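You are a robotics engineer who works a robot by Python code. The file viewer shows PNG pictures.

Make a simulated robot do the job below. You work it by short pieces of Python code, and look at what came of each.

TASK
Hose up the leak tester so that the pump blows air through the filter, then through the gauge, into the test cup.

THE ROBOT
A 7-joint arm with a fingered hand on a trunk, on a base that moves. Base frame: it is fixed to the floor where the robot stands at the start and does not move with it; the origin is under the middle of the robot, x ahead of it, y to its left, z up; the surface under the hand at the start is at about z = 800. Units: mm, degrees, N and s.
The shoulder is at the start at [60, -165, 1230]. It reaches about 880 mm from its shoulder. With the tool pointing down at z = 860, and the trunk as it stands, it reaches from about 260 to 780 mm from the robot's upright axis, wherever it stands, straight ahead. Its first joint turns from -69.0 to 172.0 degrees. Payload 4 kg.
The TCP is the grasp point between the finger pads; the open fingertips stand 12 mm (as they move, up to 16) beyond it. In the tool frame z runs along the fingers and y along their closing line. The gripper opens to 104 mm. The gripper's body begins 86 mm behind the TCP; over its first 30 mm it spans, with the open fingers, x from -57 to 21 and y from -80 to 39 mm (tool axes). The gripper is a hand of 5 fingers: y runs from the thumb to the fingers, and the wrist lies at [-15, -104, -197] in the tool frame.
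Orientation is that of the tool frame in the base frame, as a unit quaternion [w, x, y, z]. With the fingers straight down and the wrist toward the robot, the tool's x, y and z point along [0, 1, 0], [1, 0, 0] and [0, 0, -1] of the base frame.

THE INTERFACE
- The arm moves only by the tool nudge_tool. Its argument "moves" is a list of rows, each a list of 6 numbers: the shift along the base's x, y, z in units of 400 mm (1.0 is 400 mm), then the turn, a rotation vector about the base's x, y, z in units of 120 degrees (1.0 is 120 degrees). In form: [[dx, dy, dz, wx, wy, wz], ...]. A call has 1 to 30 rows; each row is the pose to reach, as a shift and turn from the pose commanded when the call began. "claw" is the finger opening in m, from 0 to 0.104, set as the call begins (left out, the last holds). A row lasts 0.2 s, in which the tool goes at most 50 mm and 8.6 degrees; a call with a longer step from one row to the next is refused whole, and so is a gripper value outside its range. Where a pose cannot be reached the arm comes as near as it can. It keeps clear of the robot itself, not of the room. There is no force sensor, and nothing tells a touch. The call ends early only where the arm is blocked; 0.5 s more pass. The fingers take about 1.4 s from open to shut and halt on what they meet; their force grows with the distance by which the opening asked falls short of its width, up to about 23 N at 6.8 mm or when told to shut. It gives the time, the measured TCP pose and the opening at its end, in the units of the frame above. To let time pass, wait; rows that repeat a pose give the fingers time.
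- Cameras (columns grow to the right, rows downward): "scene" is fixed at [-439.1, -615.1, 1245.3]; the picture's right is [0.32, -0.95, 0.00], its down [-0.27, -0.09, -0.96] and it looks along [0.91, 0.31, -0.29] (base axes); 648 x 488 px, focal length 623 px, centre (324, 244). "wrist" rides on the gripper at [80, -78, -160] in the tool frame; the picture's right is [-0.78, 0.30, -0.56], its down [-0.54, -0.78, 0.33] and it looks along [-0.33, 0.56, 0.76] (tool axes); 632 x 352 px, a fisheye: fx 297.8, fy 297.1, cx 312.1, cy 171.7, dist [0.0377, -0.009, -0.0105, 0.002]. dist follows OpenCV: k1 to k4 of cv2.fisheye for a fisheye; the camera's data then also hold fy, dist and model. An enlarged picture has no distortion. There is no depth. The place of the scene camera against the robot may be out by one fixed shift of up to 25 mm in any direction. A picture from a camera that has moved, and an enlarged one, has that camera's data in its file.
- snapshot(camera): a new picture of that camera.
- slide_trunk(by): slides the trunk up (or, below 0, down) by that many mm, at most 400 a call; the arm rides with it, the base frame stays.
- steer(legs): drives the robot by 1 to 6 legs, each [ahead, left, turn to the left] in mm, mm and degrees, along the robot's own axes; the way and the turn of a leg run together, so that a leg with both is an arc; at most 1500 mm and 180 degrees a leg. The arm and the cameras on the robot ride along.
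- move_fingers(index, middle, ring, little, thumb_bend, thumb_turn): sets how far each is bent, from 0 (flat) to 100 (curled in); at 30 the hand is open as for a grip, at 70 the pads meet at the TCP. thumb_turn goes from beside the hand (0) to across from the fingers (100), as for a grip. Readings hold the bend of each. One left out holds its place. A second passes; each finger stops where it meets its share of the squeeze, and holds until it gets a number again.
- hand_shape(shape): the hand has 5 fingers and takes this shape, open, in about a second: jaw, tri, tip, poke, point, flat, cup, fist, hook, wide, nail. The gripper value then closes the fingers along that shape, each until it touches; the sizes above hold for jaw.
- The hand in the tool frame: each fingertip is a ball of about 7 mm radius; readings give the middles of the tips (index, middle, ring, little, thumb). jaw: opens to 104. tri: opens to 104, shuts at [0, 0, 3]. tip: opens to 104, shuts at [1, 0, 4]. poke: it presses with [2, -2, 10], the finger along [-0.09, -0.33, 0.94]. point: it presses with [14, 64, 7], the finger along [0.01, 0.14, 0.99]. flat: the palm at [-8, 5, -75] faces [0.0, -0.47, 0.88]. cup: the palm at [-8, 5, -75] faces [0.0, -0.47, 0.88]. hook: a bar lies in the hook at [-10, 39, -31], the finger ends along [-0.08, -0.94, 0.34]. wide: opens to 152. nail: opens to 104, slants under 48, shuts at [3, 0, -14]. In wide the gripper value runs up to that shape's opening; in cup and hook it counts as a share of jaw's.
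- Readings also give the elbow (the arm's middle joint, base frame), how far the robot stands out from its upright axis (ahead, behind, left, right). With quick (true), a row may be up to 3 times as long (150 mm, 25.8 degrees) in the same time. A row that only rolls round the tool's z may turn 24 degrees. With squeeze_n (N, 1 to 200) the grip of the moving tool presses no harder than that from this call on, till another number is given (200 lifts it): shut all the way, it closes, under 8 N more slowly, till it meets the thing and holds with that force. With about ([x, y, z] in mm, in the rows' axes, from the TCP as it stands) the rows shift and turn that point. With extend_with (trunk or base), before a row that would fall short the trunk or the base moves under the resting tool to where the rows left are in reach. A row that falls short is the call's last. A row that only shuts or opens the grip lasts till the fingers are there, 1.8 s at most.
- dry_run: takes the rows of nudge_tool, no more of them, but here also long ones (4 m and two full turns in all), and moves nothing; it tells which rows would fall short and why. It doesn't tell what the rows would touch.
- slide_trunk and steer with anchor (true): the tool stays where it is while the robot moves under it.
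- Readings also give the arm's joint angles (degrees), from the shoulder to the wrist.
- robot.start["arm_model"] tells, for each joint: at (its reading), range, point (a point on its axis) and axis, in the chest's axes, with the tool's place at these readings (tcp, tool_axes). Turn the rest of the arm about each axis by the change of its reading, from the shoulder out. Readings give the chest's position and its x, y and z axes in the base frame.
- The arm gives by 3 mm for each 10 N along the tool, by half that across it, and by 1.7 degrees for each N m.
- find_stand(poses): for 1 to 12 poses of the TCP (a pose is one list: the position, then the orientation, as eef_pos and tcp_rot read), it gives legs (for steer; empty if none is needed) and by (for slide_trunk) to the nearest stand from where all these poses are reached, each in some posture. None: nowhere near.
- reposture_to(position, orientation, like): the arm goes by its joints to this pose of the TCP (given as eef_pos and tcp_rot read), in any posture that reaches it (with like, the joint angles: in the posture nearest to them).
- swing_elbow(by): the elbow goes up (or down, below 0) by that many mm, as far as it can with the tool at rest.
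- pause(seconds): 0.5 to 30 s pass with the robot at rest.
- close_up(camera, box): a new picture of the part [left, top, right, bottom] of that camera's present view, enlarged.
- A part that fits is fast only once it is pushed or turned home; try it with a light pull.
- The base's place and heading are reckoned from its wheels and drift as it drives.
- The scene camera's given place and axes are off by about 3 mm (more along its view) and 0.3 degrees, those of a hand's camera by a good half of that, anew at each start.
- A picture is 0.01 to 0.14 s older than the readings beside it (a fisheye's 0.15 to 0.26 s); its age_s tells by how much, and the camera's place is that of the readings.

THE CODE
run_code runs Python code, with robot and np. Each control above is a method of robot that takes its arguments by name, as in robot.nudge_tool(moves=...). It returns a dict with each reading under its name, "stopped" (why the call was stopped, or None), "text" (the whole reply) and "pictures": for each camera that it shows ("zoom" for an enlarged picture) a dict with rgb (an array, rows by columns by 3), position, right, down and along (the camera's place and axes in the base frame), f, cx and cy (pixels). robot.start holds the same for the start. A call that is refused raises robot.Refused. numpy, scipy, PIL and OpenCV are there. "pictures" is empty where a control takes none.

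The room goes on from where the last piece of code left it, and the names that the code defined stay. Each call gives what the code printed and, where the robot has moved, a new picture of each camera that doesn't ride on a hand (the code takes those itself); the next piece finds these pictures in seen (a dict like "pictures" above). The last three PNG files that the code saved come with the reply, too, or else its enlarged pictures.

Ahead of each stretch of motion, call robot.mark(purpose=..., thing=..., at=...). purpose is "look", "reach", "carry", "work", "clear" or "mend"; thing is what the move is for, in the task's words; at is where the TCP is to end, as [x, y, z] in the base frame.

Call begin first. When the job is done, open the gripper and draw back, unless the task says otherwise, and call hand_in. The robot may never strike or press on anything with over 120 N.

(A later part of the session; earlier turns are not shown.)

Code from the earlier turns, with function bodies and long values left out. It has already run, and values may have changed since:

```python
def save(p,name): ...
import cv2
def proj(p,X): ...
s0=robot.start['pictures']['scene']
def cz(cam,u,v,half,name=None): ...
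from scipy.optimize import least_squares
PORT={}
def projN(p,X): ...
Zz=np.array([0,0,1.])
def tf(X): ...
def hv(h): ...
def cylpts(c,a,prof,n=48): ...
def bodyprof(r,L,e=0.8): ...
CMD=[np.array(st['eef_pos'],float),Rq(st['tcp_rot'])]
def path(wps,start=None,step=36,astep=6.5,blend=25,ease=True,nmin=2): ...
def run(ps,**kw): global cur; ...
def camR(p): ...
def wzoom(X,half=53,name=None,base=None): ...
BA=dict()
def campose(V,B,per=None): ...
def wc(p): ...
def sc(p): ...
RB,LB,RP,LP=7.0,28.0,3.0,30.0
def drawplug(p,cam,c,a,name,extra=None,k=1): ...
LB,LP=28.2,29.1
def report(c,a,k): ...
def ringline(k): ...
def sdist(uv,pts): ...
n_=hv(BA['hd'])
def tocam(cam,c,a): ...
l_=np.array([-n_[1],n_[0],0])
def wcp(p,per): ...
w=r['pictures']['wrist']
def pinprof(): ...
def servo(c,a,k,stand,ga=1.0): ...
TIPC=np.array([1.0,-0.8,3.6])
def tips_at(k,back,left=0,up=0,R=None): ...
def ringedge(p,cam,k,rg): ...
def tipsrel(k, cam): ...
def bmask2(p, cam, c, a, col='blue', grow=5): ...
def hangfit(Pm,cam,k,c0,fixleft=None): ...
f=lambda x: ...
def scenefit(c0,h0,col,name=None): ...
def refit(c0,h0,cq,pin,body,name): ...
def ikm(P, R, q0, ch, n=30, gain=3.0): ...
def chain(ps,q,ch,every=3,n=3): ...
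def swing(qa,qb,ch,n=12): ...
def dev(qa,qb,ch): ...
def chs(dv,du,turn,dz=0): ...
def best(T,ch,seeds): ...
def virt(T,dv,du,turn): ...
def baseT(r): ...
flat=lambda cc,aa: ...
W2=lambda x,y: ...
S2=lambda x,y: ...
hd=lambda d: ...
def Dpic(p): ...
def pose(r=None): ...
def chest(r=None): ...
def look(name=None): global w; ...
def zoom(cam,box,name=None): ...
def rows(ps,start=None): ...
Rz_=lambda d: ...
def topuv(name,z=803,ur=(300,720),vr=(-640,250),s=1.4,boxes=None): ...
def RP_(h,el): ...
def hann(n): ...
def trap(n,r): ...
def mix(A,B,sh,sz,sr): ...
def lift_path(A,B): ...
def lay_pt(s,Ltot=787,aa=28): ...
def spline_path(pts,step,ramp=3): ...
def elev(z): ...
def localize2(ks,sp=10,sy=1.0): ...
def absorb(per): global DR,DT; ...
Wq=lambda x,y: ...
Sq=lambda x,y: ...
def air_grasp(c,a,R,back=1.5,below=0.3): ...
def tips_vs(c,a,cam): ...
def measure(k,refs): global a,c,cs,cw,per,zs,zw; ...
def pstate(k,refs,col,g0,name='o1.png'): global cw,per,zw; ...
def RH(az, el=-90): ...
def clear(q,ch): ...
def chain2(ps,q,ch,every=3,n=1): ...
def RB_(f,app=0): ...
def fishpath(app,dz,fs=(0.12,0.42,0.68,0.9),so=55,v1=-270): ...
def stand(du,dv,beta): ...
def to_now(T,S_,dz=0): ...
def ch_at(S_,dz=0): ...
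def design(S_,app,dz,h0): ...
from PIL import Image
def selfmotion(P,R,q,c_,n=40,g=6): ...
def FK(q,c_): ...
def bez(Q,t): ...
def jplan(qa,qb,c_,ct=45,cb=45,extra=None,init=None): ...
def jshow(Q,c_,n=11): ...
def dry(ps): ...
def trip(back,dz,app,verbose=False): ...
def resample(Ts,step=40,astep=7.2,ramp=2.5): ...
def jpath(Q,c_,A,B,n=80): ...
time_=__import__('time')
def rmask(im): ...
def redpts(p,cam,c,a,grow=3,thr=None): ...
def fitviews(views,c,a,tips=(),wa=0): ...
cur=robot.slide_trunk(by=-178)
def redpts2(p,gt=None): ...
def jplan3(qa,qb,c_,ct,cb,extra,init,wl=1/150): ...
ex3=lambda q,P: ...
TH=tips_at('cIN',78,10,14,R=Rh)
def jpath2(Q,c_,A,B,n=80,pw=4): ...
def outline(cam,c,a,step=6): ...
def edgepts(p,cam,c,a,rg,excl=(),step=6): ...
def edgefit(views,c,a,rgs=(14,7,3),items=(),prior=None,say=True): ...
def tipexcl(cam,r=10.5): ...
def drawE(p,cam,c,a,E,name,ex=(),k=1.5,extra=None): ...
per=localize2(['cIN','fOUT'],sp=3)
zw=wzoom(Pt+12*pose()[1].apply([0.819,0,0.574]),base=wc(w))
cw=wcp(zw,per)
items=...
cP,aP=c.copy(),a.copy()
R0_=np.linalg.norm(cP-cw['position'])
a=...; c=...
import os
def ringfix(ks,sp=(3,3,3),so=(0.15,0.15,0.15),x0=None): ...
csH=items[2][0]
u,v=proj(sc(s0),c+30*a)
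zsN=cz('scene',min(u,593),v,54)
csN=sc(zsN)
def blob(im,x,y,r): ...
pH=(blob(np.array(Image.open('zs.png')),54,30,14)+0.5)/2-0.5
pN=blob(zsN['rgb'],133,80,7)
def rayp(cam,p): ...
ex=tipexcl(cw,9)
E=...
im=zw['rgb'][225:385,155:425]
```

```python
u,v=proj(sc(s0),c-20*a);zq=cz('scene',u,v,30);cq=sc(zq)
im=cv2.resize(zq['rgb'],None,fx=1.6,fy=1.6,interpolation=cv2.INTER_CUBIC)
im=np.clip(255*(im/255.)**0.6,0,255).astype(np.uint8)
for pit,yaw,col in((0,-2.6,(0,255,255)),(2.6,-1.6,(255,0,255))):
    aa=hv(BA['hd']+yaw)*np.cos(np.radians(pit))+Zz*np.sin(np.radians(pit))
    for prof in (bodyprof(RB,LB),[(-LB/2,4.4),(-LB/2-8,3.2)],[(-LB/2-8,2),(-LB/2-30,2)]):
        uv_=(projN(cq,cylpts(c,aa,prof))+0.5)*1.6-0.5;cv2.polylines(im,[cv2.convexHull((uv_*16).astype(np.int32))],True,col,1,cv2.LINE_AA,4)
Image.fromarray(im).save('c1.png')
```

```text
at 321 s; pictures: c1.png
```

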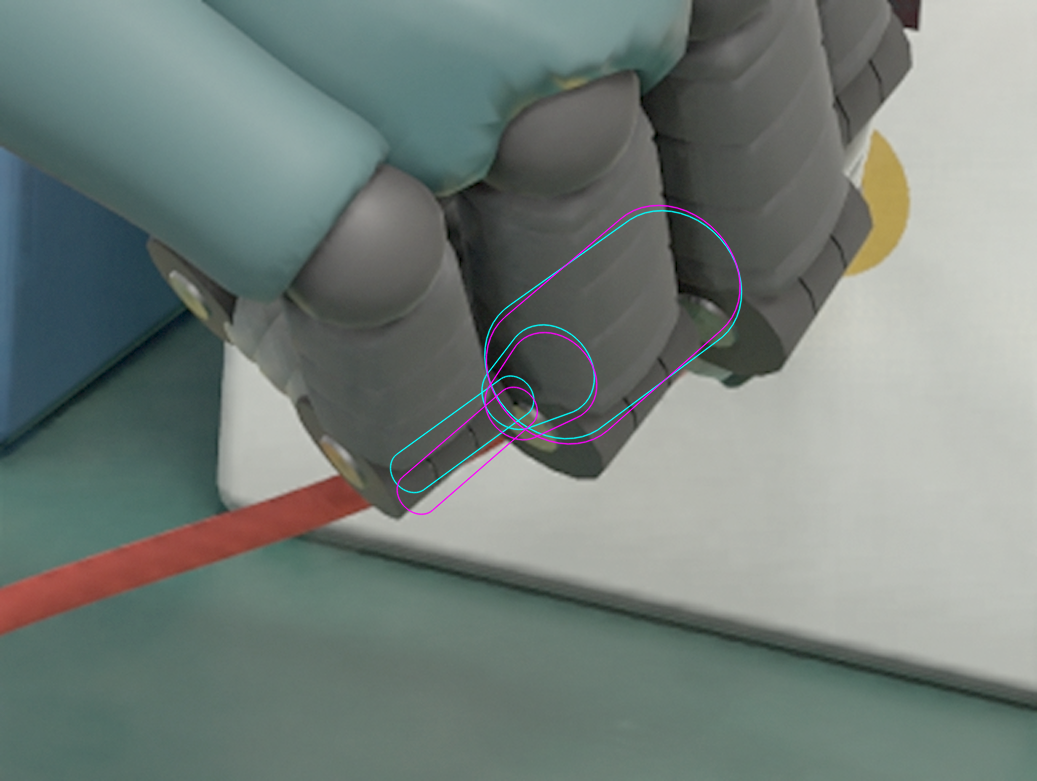

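```python
c,a,E=edgefit([(zw,cw,ex,1,1.5)],c,a,rgs=(4,3),say=False,prior=lambda cc,aa:[(np.linalg.norm(cc-cw['position'])-R0_-0.4)/0.02,(np.degrees(np.arcsin(aa[2]))-2.1)/0.02]);report(c,a,'cIN')
CC,CA=tocam(cw,c,a);R0_=np.linalg.norm(c-cw['position'])
T=servo(c,a,'cIN',1.8,ga=0.6);print(tf(T[0]-CMD[0]))
robot.mark(purpose='carry',thing='red hose plug into test cup IN',at=[float(x) for x in T[0]+11*n_])
run(mix(CMD,T,[0.55,1],[0.7,1],[0.6,1]));time_.sleep(0.25)
measure('cIN',['cIN','fOUT']);os.remove('o2.png')
cP,aP=c.copy(),a.copy();ex=tipexcl(cw,9)
c,a,E=edgefit([(zw,cw,ex,1,1.5)],cP,aP,rgs=(12,6,3),prior=lambda cc,aa:[(np.linalg.norm(cc-cw['position'])-R0_-0.25)/0.1,(np.degrees(np.arcsin(aa[2]-aP[2])))/0.3]);report(c,a,'cIN');tips_vs(c,a,cw)
drawE(zw,cw,c,a,E[0][1],'o3.png',extra=ringline('cIN'));print(pose()[1].inv().apply(w['position']-pose()[0]))
```

```text
tip rel port (in,left,up) [-7.31  0.11  4.29] body [-50.46   1.46   2.7 ] yaw,pitch [-1.8  2.1]
in hand [-0.47 -1.44  9.85] [ 0.81 -0.08  0.58]
[ 5.66 -1.03 -3.21]
t 321.2 stopped None | uvz [ 646.83 -372.97  856.8 ] err [-1.02  0.51  0.96] rot err [ 0.02  0.13 -0.3 ] gap 4.6
  q [44.4, 36.9, 36.9, 64.1, -38.5, -81.4, 90.5] elbow [ 237.65 -200.67  873.8 ] tips [1.6, 8.0, 4.3] [-1.3, -13.4, 3.0] trunk [-546.0, 364.0] base [-218.5, -32.6, 26.0]
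rings [('cIN', 44, 0.23), ('fOUT', 35, 0.17)] per [-0.84  0.08  2.34 -0.14  0.   -0.24]
tip rel port (in,left,up) [-1.72  0.77 -0.25] body [-44.91   1.62  -0.71] yaw,pitch [-1.13  0.61]
  edges [(37, -0.34, 0.41), (74, 0.28, 0.51)]
tip rel port (in,left,up) [-1.62  0.54 -0.22] body [-44.8    1.61  -0.93] yaw,pitch [-1.41  0.95]
tip along,right,up [-2.5  9.7  6.1] z 856.6
tip along,right,up [ -4.  -11.8   5.5] z 856.1
[  78.86  -77.25 -161.08]
at 321 s; pictures: scene, o1.png, o3.png
```

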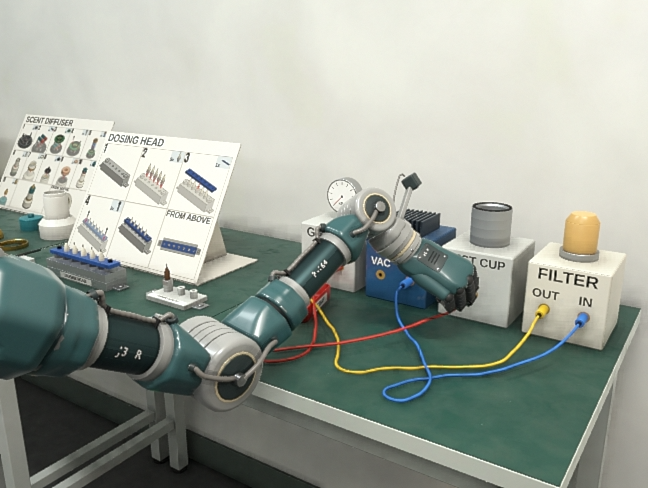

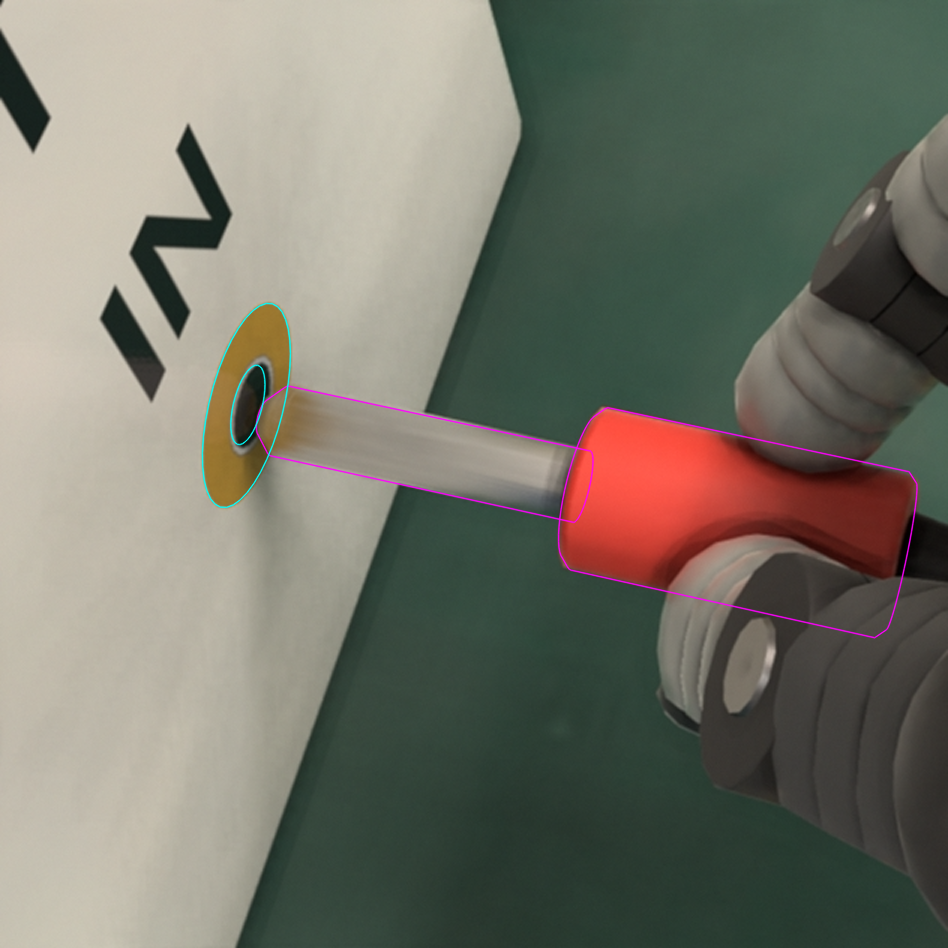

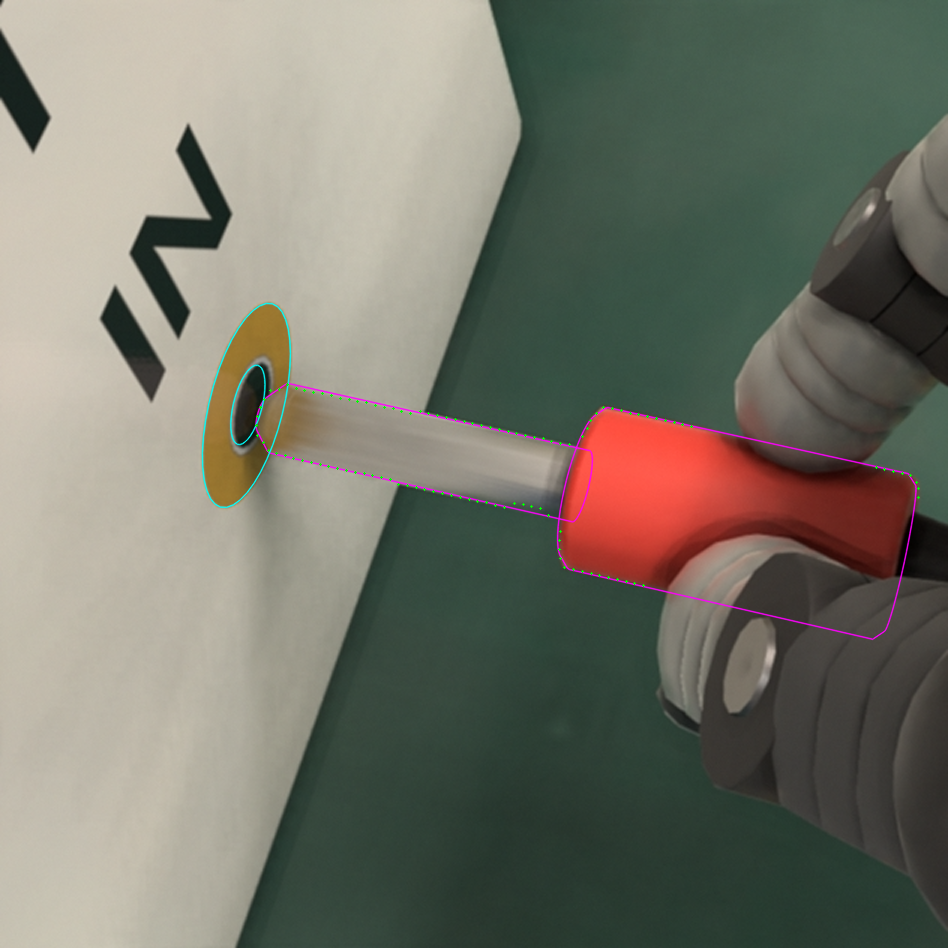

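```python
CC,CA=tocam(cw,c,a)
d=6.6*n_-0.55*l_+np.array([0,0,0.0])
run([(CMD[0]+d*0.5,CMD[1]),(CMD[0]+d,CMD[1])]);time_.sleep(0.25)
measure('cIN',['cIN','fOUT']);os.remove('o2.png')
```

```text
t 322.0 stopped None | uvz [ 654.18 -372.94  855.7 ] err [-0.27  1.1  -0.14] rot err [ 0.02  0.13 -0.3 ] gap 4.6
  q [45.9, 37.5, 36.1, 61.4, -38.9, -80.3, 91.4] elbow [ 243.79 -200.04  880.8 ] tips [1.6, 8.0, 4.3] [-1.3, -13.4, 3.0] trunk [-546.0, 364.0] base [-218.5, -32.6, 26.0]
rings [('cIN', 43, 0.31), ('fOUT', 35, 0.28)] per [-2.31  0.05  0.81 -0.04  0.11  0.05]
tip rel port (in,left,up) [ 5.47  0.21 -2.15] body [-37.72   1.06  -2.81] yaw,pitch [-1.13  0.87]
at 322 s; pictures: scene, o1.png
```

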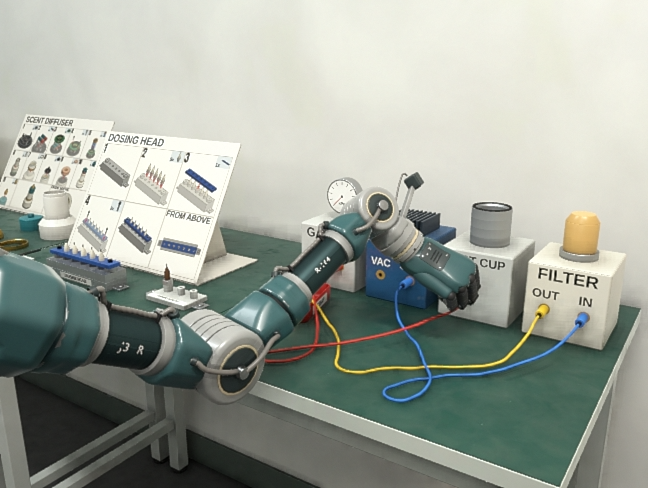

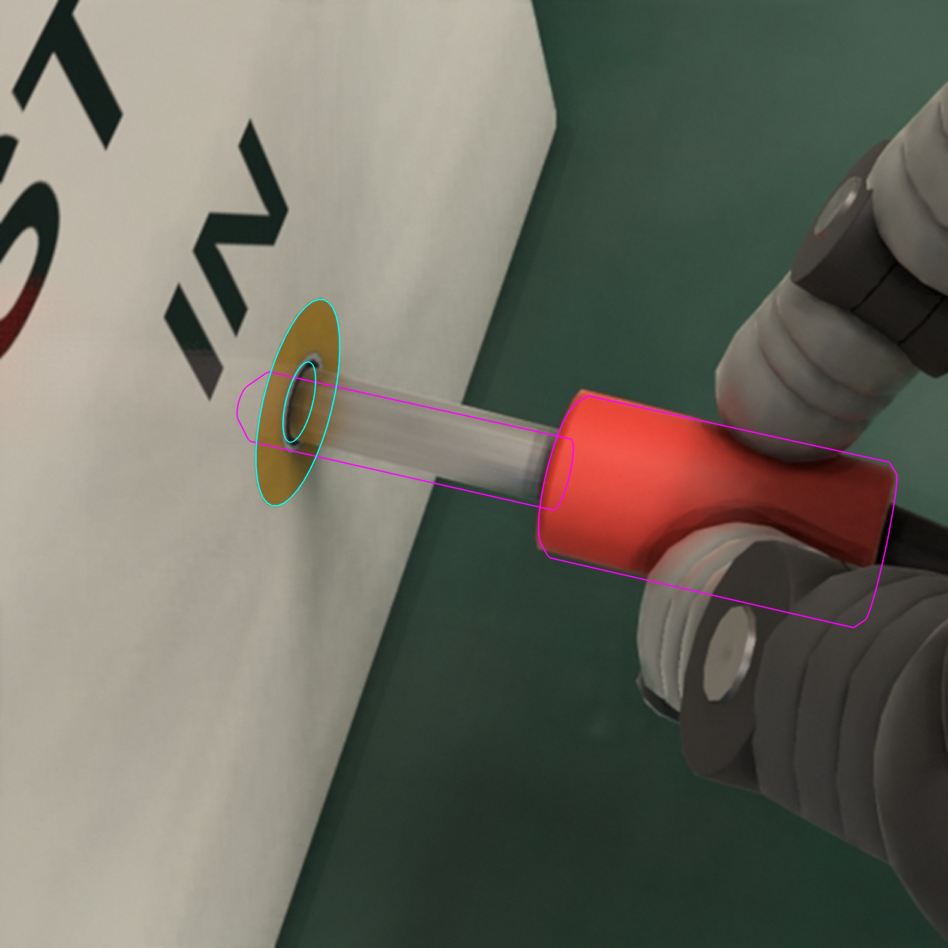

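```python
d=4.8*n_-0.5*l_+np.array([0,0,2.0])
run([(CMD[0]+d*[0.5,0.5,0.8],CMD[1]),(CMD[0]+d,CMD[1])]);time_.sleep(0.25)
measure('cIN',['cIN','fOUT']);os.remove('o2.png')
g=pstate('cIN',['cIN','fOUT'],'red',19,name='o3.png')
```

```text
t 322.8 stopped None | uvz [ 658.09 -373.23  860.3 ] err [-1.16  1.32  2.46] rot err [ 0.02  0.13 -0.3 ] gap 4.5
  q [47.1, 38.1, 35.5, 59.8, -39.1, -79.9, 91.7] elbow [ 246.76 -204.1   882.8 ] tips [0.9, 6.4, 3.6] [-1.1, -11.0, 3.4] trunk [-546.0, 364.0] base [-218.5, -32.6, 26.0]
rings [('cIN', 42, 0.3), ('fOUT', 35, 0.2)] per [-0.55 -0.45  0.87 -0.03  0.05 -0.01]
tip rel port (in,left,up) [11.08 -0.4   0.96] body [-32.11   0.43   0.3 ] yaw,pitch [-1.1   0.87]
rings [('cIN', 43, 0.3), ('fOUT', 35, 0.23)] per [-0.56 -0.47  0.88 -0.03  0.05 -0.01]
tips (in,left,up) [-35.82  -7.54   6.42] [-35.93   9.96   5.55]
pin showing 19.72
at 323 s; pictures: scene, o1.png, o3.png
```

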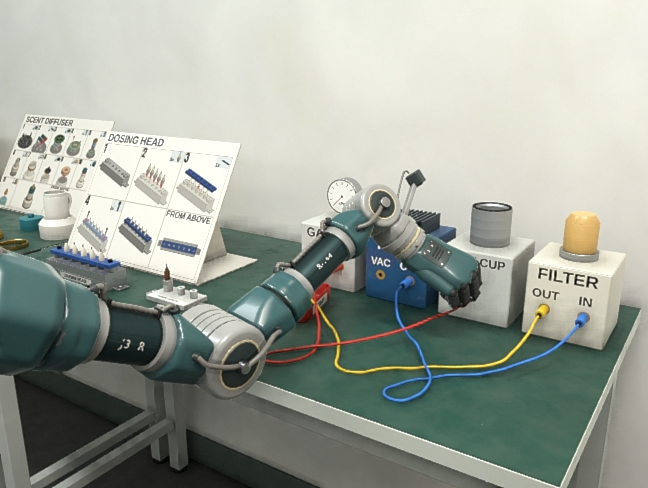

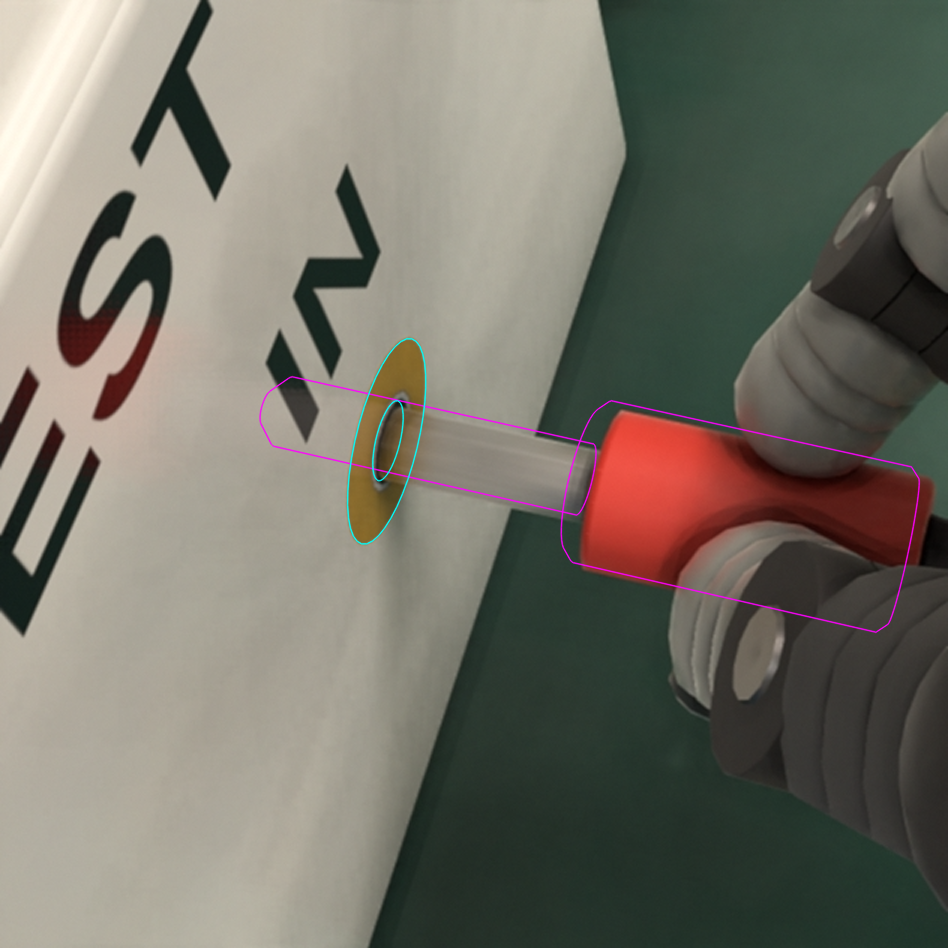

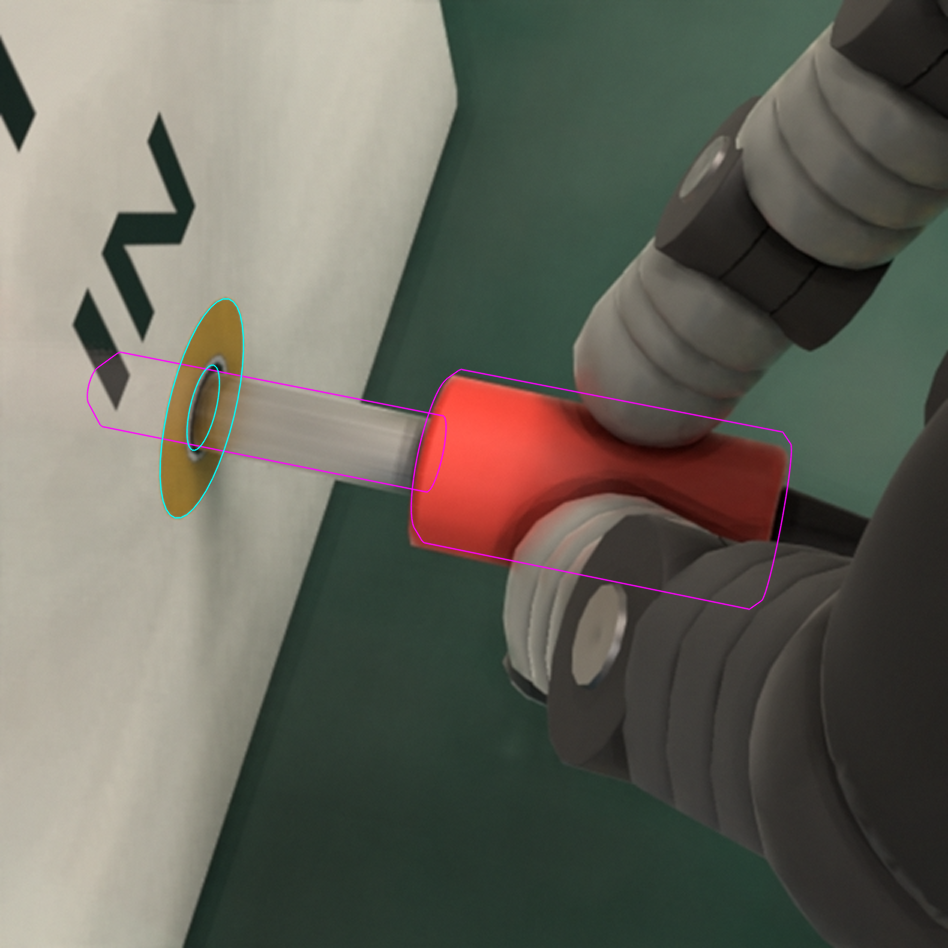

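```python
tp=tipsrel('cIN',cw);mid=(tp[0]+tp[1])/2;Rn=CMD[1]
Xnow=PORT['cIN']+mid[0]*n_+mid[1]*l_+[0,0,mid[2]]+Rn.apply(TIPC-(np.array(cur['fingertips'][0])+cur['fingertips'][4])/2)
ERR=Xnow-(CMD[0]+Rn.apply(TIPC));print('ERR',tf(ERR))
T=tips_at('cIN',55,0.8,-2.5)
robot.mark(purpose='work',thing='red hose plug into test cup IN',at=[float(x) for x in tips_at('cIN',32)[0]])
ps=[(CMD[0].copy(),CMD[1])]*2+mix(CMD,T,[0.2,0.6,0.9,1],[0.15,0.55,0.9,1],[0.2,0.6,0.9,1])
run(ps,claw=0.026,squeeze_n=200);time_.sleep(0.3)
look();per=localize2(['cIN','fOUT'],sp=1.5,sy=0.12);zw=wzoom(PORT['cIN']-32*n_,60,base=wc(w));cw=wcp(zw,per);tipsrel('cIN',cw)
c,a=hangfit(bmask2(zw,cw,PORT['cIN']-34*n_+[0,0,-2],n_,'red'),cw,'cIN',PORT['cIN']-34*n_);report(c,a,'cIN');drawplug(zw,cw,c,a,'o1.png',k=1.5,extra=ringline('cIN'))
u,v=proj(sc(s0),c);zs=cz('scene',u,v,54);cs=sc(zs);drawplug(zs,cs,c,a,'o2.png',k=1.5,extra=ringline('cIN'))
```

```text
tips (in,left,up) [-35.82  -7.54   6.42] [-35.93   9.96   5.55]
ERR [-2.21 -0.16  2.54]
t 325.2 stopped None | uvz [ 637.59 -371.75  849.8 ] err [-1.84  1.84  0.93] rot err [-0.04 -0.11  0.05] gap 27.1
  q [39.7, 36.8, 38.5, 69.1, -33.1, -81.2, 84.9] elbow [ 229.29 -209.98  856.2 ] tips [-0.2, 19.6, 4.2] [-0.2, -20.7, 3.7] trunk [-546.0, 364.0] base [-218.5, -32.6, 26.0]
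rings [('cIN', 43, 0.36), ('fOUT', 35, 0.14)] per [ 0.72 -0.66  1.05  0.05  0.   -0.23]
tips (in,left,up) [-55.46 -18.59  -4.82] [-55.62  21.71  -4.39]
[34.4  1.3  0.9] cost 8.9
tip rel port (in,left,up) [ 8.74 -0.16 -0.11] body [-34.42   1.33   0.89] yaw,pitch [-1.98 -1.33]
at 325 s; pictures: scene, o1.png, o2.png
```

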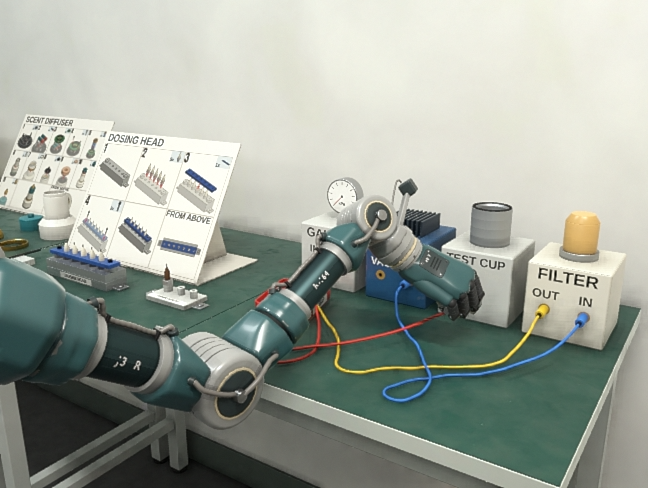

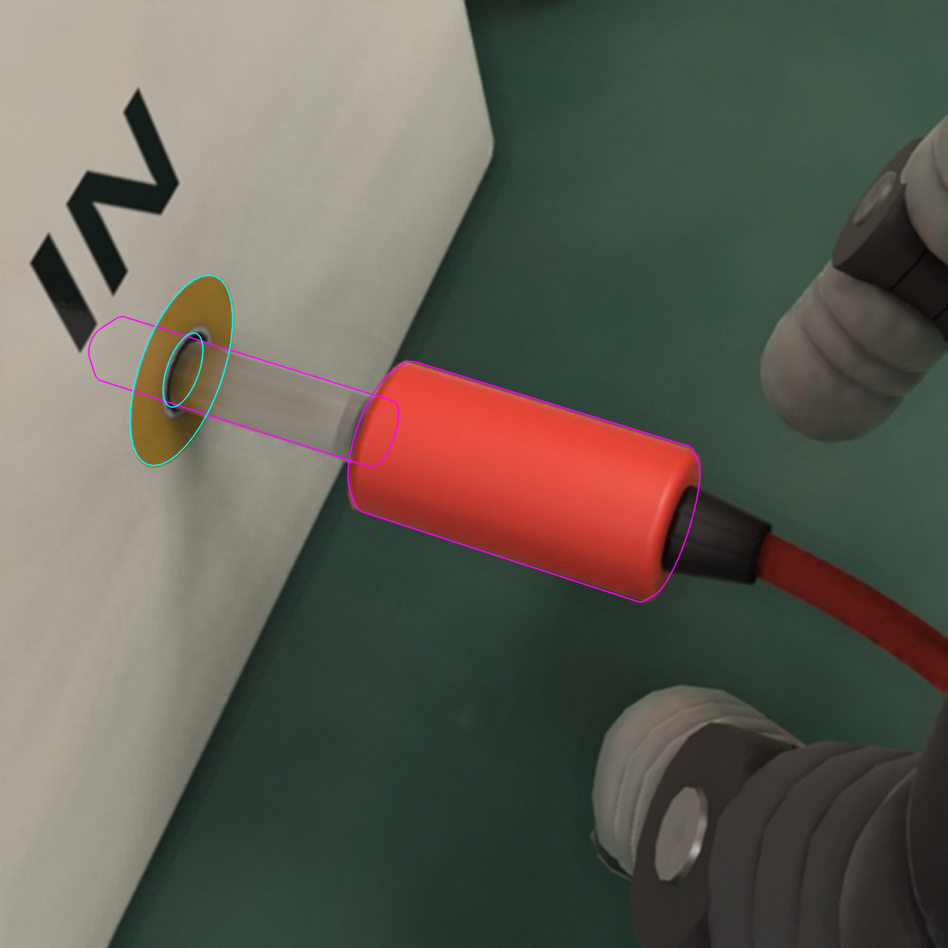

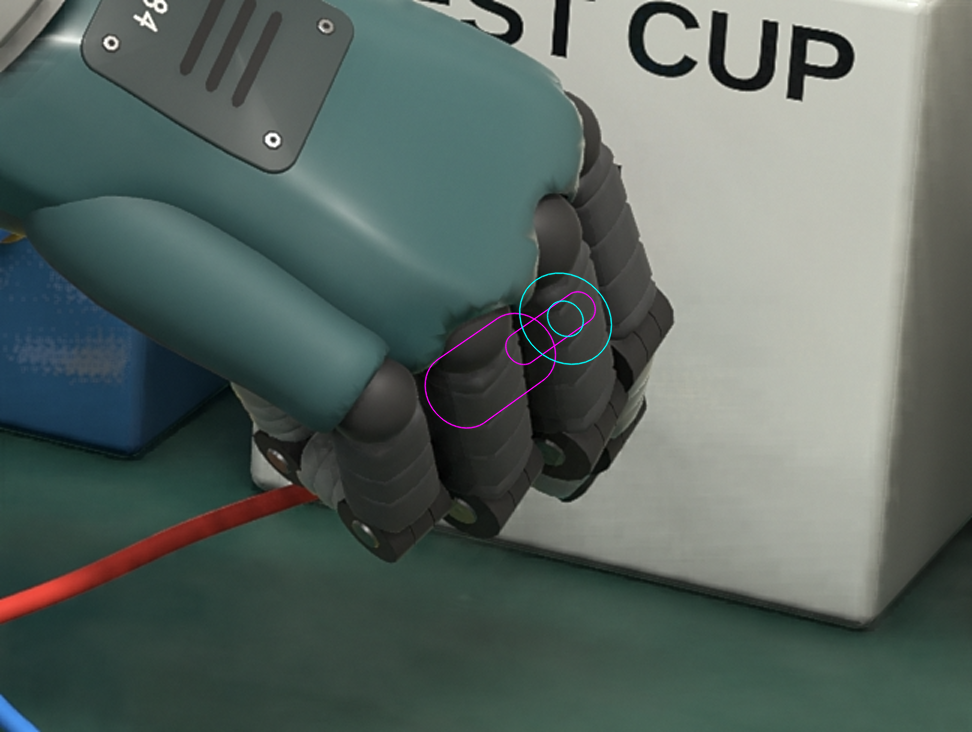

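```python
d=-1.3*n_-1.2*l_+np.array([0,0,0.7]);T=(CMD[0]+d,CMD[1])
run([T]*4,claw=0.0,squeeze_n=9);time_.sleep(0.3)
g=pstate('cIN',['cIN','fOUT'],'red',20,name='o1.png')
```

```text
t 326.5 stopped None | uvz [ 636.07 -372.27  851.  ] err [-2.05  2.52  1.43] rot err [-0.04 -0.11  0.05] gap 0.2
  q [39.7, 36.8, 38.6, 69.4, -33.1, -81.4, 84.6] elbow [ 229.29 -209.98  856.2 ] tips [1.5, 9.9, 5.0] [-0.3, -7.6, 4.4] trunk [-546.0, 364.0] base [-218.5, -32.6, 26.0]
rings [('cIN', 43, 0.33), ('fOUT', 35, 0.19)] per [-0.54 -1.28  1.29 -0.09  0.04  0.06]
tips (in,left,up) [-55.23  -9.24  -2.74] [-57.09   8.25  -3.32]
pin showing 20.07
at 327 s; pictures: scene, o1.png
```

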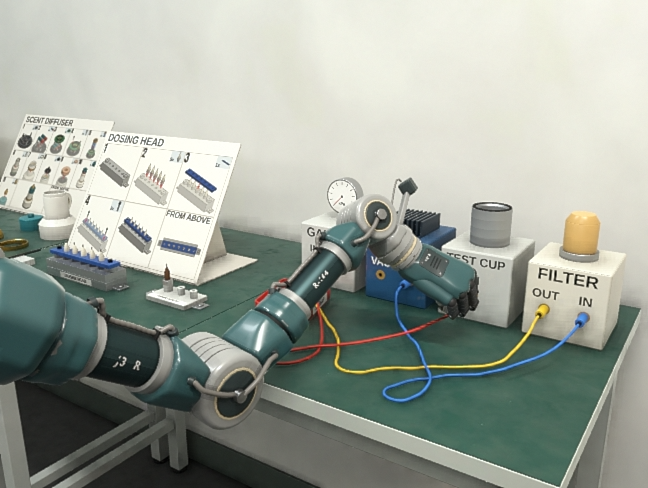

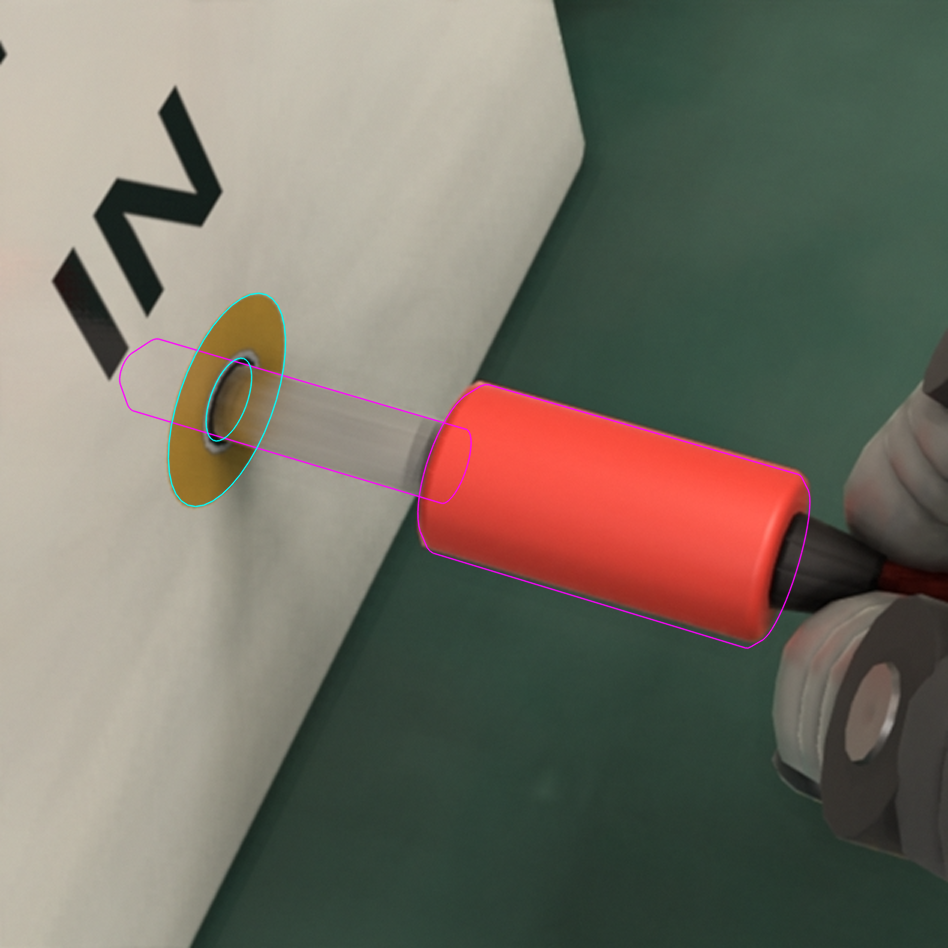

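```python
P0=CMD[0].copy();Rn=CMD[1]
ps=[(P0+i*n_+lf*l_+[0,0,up],Rn) for i,lf,up in((1.5,0.3,2.4),(4.5,0.5,3.6),(8,0.6,4.1),(11,0.7,4.4))]
run(ps);time_.sleep(0.3)
g=pstate('cIN',['cIN','fOUT'],'red',15,name='o1.png')
```

```text
t 328.0 stopped None | uvz [ 643.8  -372.86  855.4 ] err [-5.33  1.24  1.43] rot err [ 0.13  0.12 -0.02] gap 0.2
  q [42.0, 37.9, 37.4, 66.0, -33.6, -80.7, 85.2] elbow [ 233.3  -210.24  867.  ] tips [0.6, 8.7, 4.3] [-2.4, -5.4, 2.9] trunk [-546.0, 364.0] base [-218.6, -32.5, 26.0]
rings [('cIN', 42, 0.26), ('fOUT', 35, 0.2)] per [-1.46 -2.18  0.77 -0.01  0.04 -0.07]
tips (in,left,up) [-48.99  -8.87   0.88] [-52.23   5.23   0.33]
pin showing 14.09
at 328 s; pictures: scene, o1.png
```

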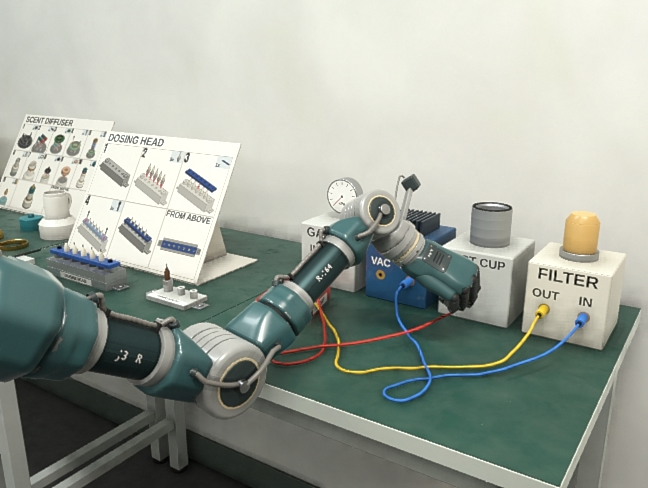

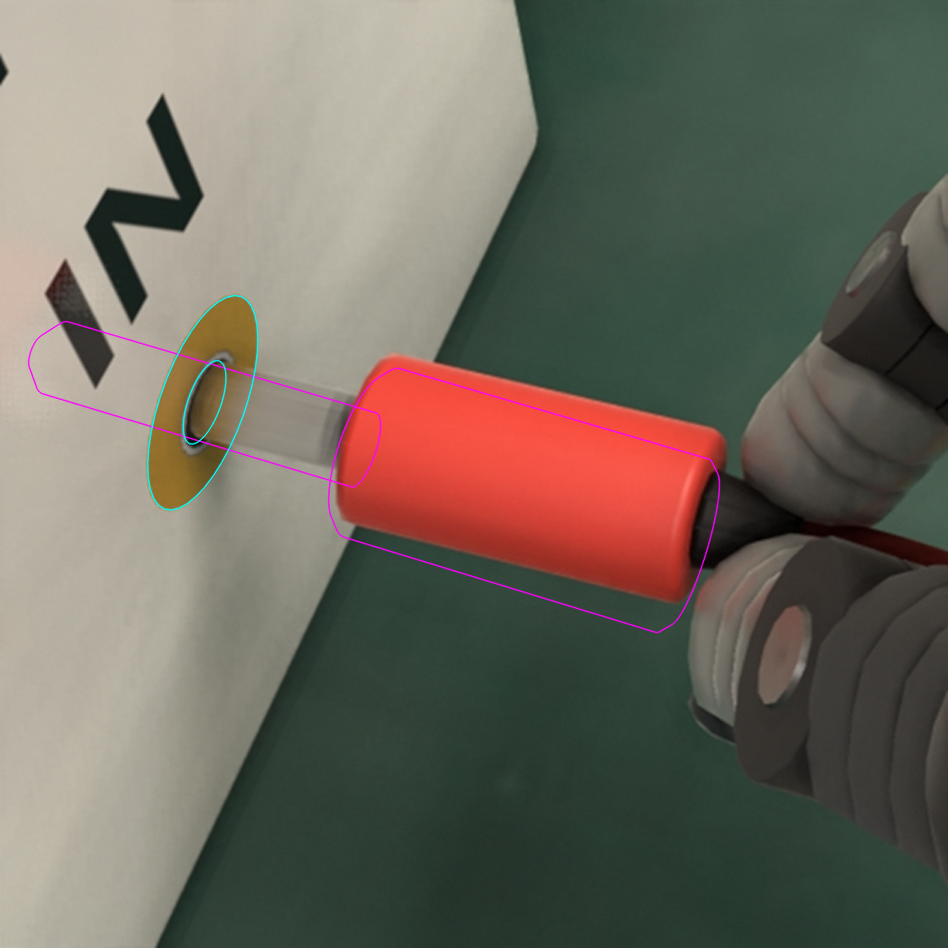

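```python
P0=CMD[0].copy();Rn=CMD[1]
ps=[(P0+i*n_+lf*l_+[0,0,up],Rn) for i,lf,up in((1.5,1.8,0),(5,2.5,0.2),(9.5,2.8,0.6),(14,3.0,1.0),(17.5,3.1,1.3))]
run(ps);time_.sleep(0.3)
g=pstate('cIN',['cIN','fOUT'],'red',2,name='o1.png');save(zw,'zw.png')
```

```text
t 329.5 stopped None | uvz [ 661.15 -370.74  855.6 ] err [-5.48  0.28  0.33] rot err [ 0.04 -0.01 -0.17] gap 0.2
  q [45.6, 39.2, 35.1, 59.7, -34.8, -78.2, 87.3] elbow [ 244.15 -209.37  883.9 ] tips [0.6, 8.7, 4.3] [-5.7, -5.6, 3.6] trunk [-546.0, 364.0] base [-218.5, -32.6, 26.0]
rings [('cIN', 34, 0.16), ('fOUT', 35, 0.29)] per [-0.93  0.49 -0.24  0.06  0.03  0.01]
tips (in,left,up) [-31.62  -6.61   1.72] [-37.14   7.71  -1.3 ]
pin showing 0.74
at 329 s; pictures: scene, o1.png, zw.png
```

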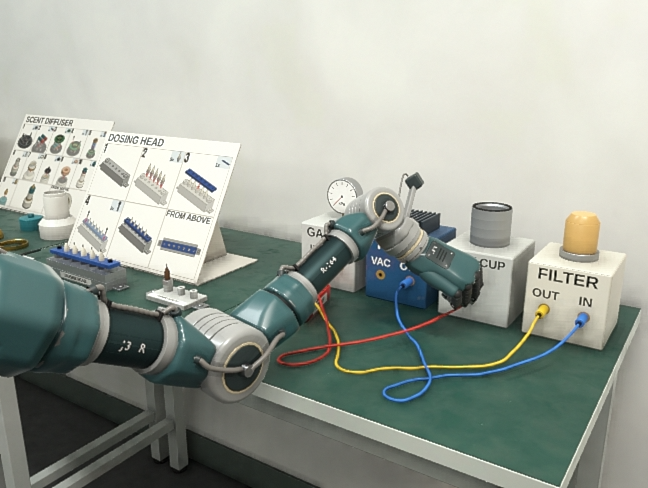

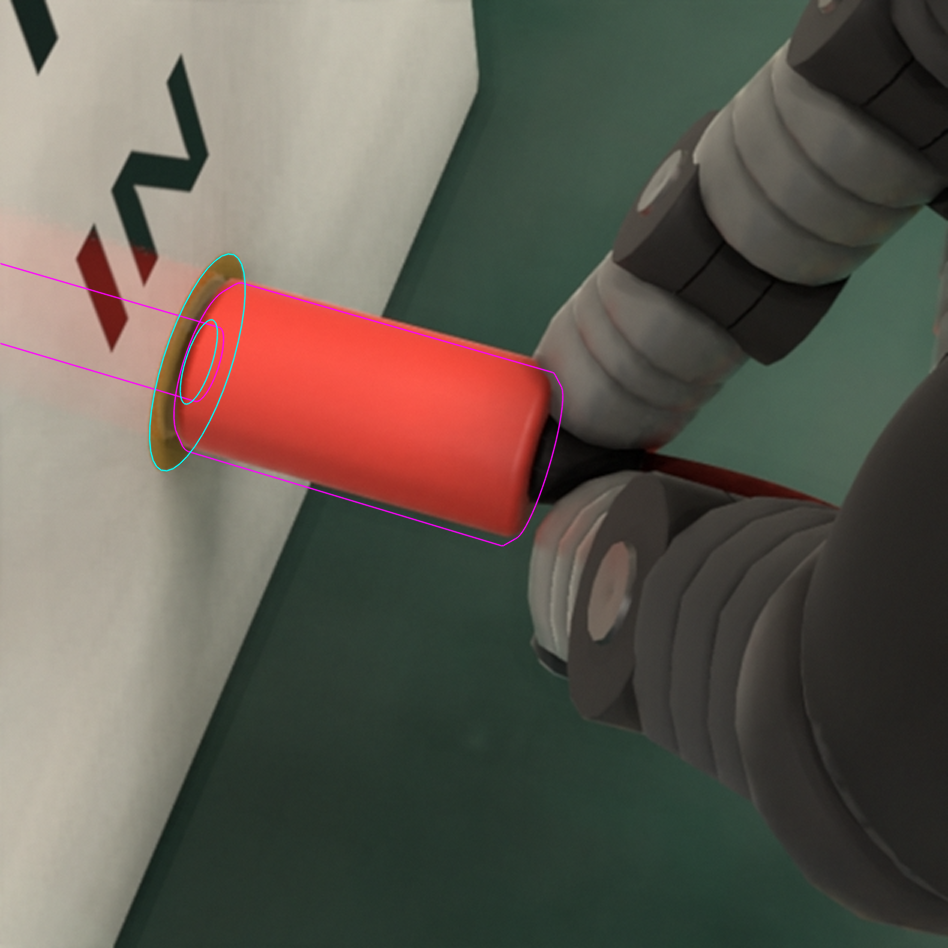

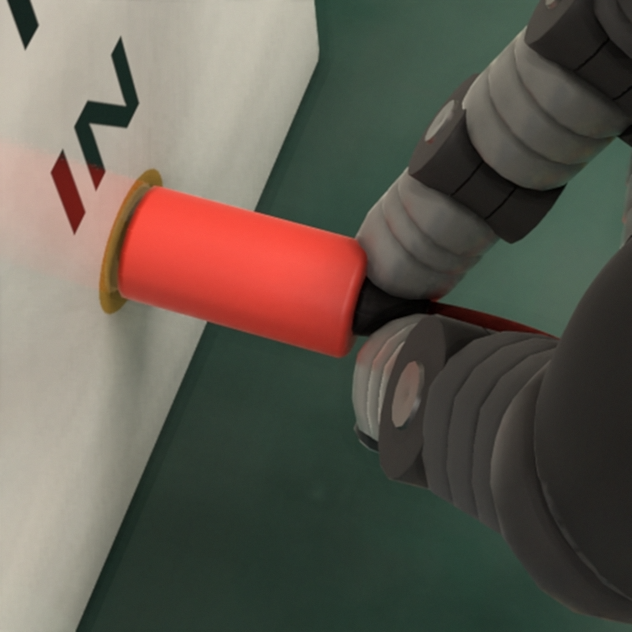

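```python
P0=CMD[0].copy();Rn=CMD[1]
ps=[(P0+i*n_+lf*l_+[0,0,up],Rn) for i,lf,up in((2.2,0.3,0.1),(4.2,0.6,0.3))]
run(ps);time_.sleep(0.3)
g=pstate('cIN',['cIN','fOUT'],'red',0,name='o1.png');save(zw,'zw.png')
```

```text
t 330.3 stopped None | uvz [ 662.59 -370.35  856.4 ] err [-8.23  0.08  0.83] rot err [ 0.11  0.24 -0.28] gap 0.2
  q [46.5, 39.5, 34.6, 58.2, -35.1, -77.9, 87.7] elbow [ 243.58 -209.94  889.6 ] tips [0.6, 8.7, 4.3] [-6.1, -6.1, 1.9] trunk [-546.0, 364.0] base [-218.6, -32.5, 25.9]
rings [('cIN', 34, 0.19), ('fOUT', 35, 0.27)] per [-1.16 -0.88  0.44 -0.02  0.04  0.07]
tips (in,left,up) [-29.59  -6.48   1.69] [-36.41   8.34  -0.15]
pin showing -0.1
at 330 s; pictures: scene, o1.png, zw.png
```

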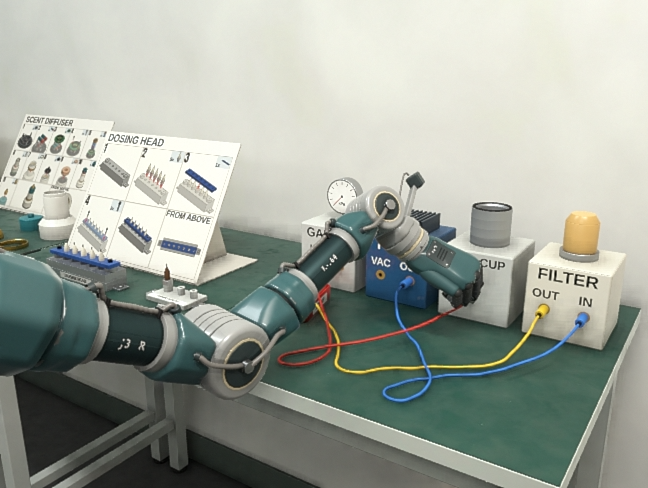

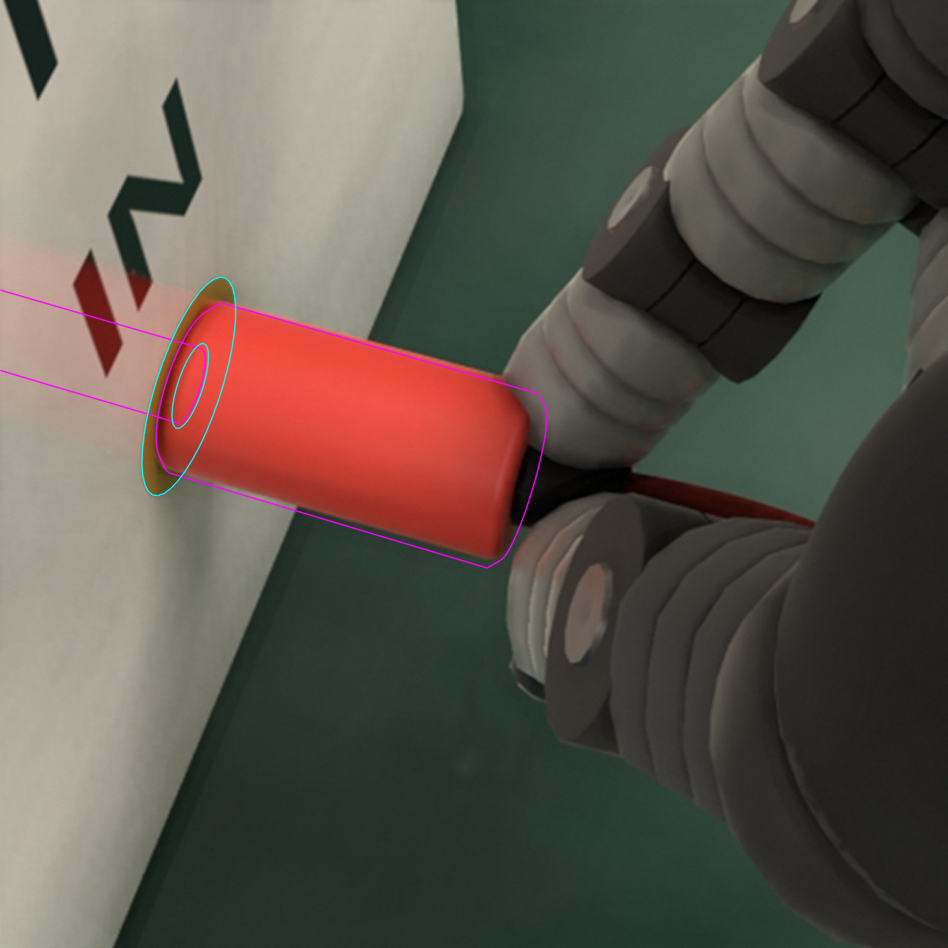

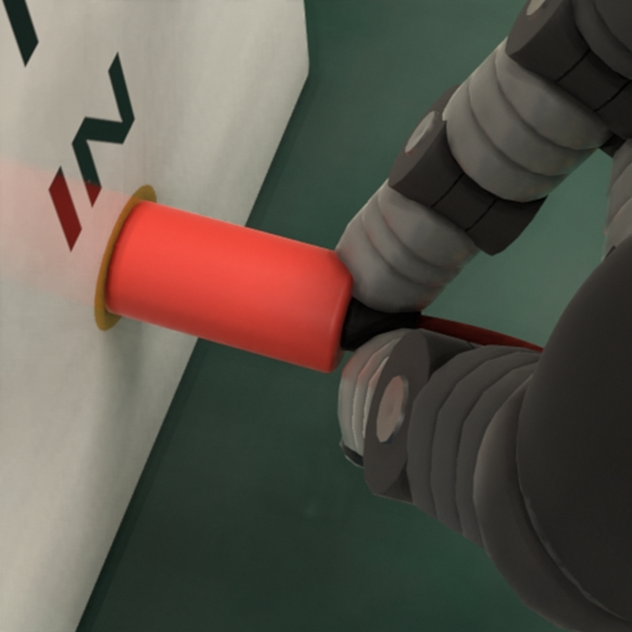

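```python
P0=CMD[0].copy();Rn=CMD[1]
rel=[(P0-7*n_-[0,0,1],Rn),(P0-13*n_-[0,0,1],Rn),(P0-17*n_,Rn)]
PE=P0-120*n_+10*l_+[0,0,125]
ps=rel+path([(P0-38*n_+[0,0,34],Rn),(PE,Rn)],start=rel[-1],step=34)
chain2(ps,np.array(cur['joint angles']),chest(),every=3)
robot.mark(purpose='clear',thing='red hose plug in test cup IN',at=[float(x) for x in PE])
run(ps,claw=0.03,squeeze_n=200);time_.sleep(0.5)
look('w.png')
ims=[]
for ks,box in((['gIN','gOUT'],[280,232,388,313]),(['pOUT','cIN'],[385,250,493,331]),(['fOUT','fIN'],[505,272,613,353])):
    z=zoom('scene',box);cz_=sc(z);im=z['rgb'].copy()
    for k in ks:
        uv_=projN(cz_,cylpts(PORT[k]-LB/2*n_,n_,bodyprof(RB,LB)));cv2.polylines(im,[cv2.convexHull((uv_*16).astype(np.int32))],True,(255,0,255),1,cv2.LINE_AA,4)
    ims.append(im)
Image.fromarray(np.hstack(ims)).save('all.png')
```

```text
0 [ 47  39  35  57 -36 -76  88] m 39 e 0.0 tcp [ 664. -370.  855.] elbow [ 245. -210.  890.] wrist [ 538. -266. 1008.] clr [ 39. 288.]
3 [ 46  37  39  63 -38 -78  84] m 37 e 0.0 tcp [ 650. -370.  862.] elbow [ 241. -200.  880.] wrist [ 524. -266. 1015.] clr [ 43. 281.]
6 [ 47  34  41  81 -40 -90  72] m 25 e 0.0 tcp [ 594. -366.  932.] elbow [ 239. -183.  876.] wrist [ 469. -261. 1086.] clr [ 41. 276.]
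9 [ 50  32  41  91 -44 -98  64] m 17 e 0.0 tcp [ 551. -360.  981.] elbow [ 244. -169.  884.] wrist [ 425. -256. 1134.] clr [ 43. 278.]
t 332.7 stopped None | uvz [ 550.2  -360.57  980.9 ] err [-0.64 -0.26  0.33] rot err [-0.07 -0.33  0.06] gap 29.6
  q [43.4, 38.4, 36.1, 93.2, -34.4, -104.2, 69.9] elbow [ 238.44 -212.37  874.2 ] tips [-0.3, 21.8, 3.9] [-0.2, -22.7, 2.5] trunk [-546.0, 364.0] base [-218.5, -32.6, 26.0]
at 333 s; pictures: scene, w.png, all.png
```

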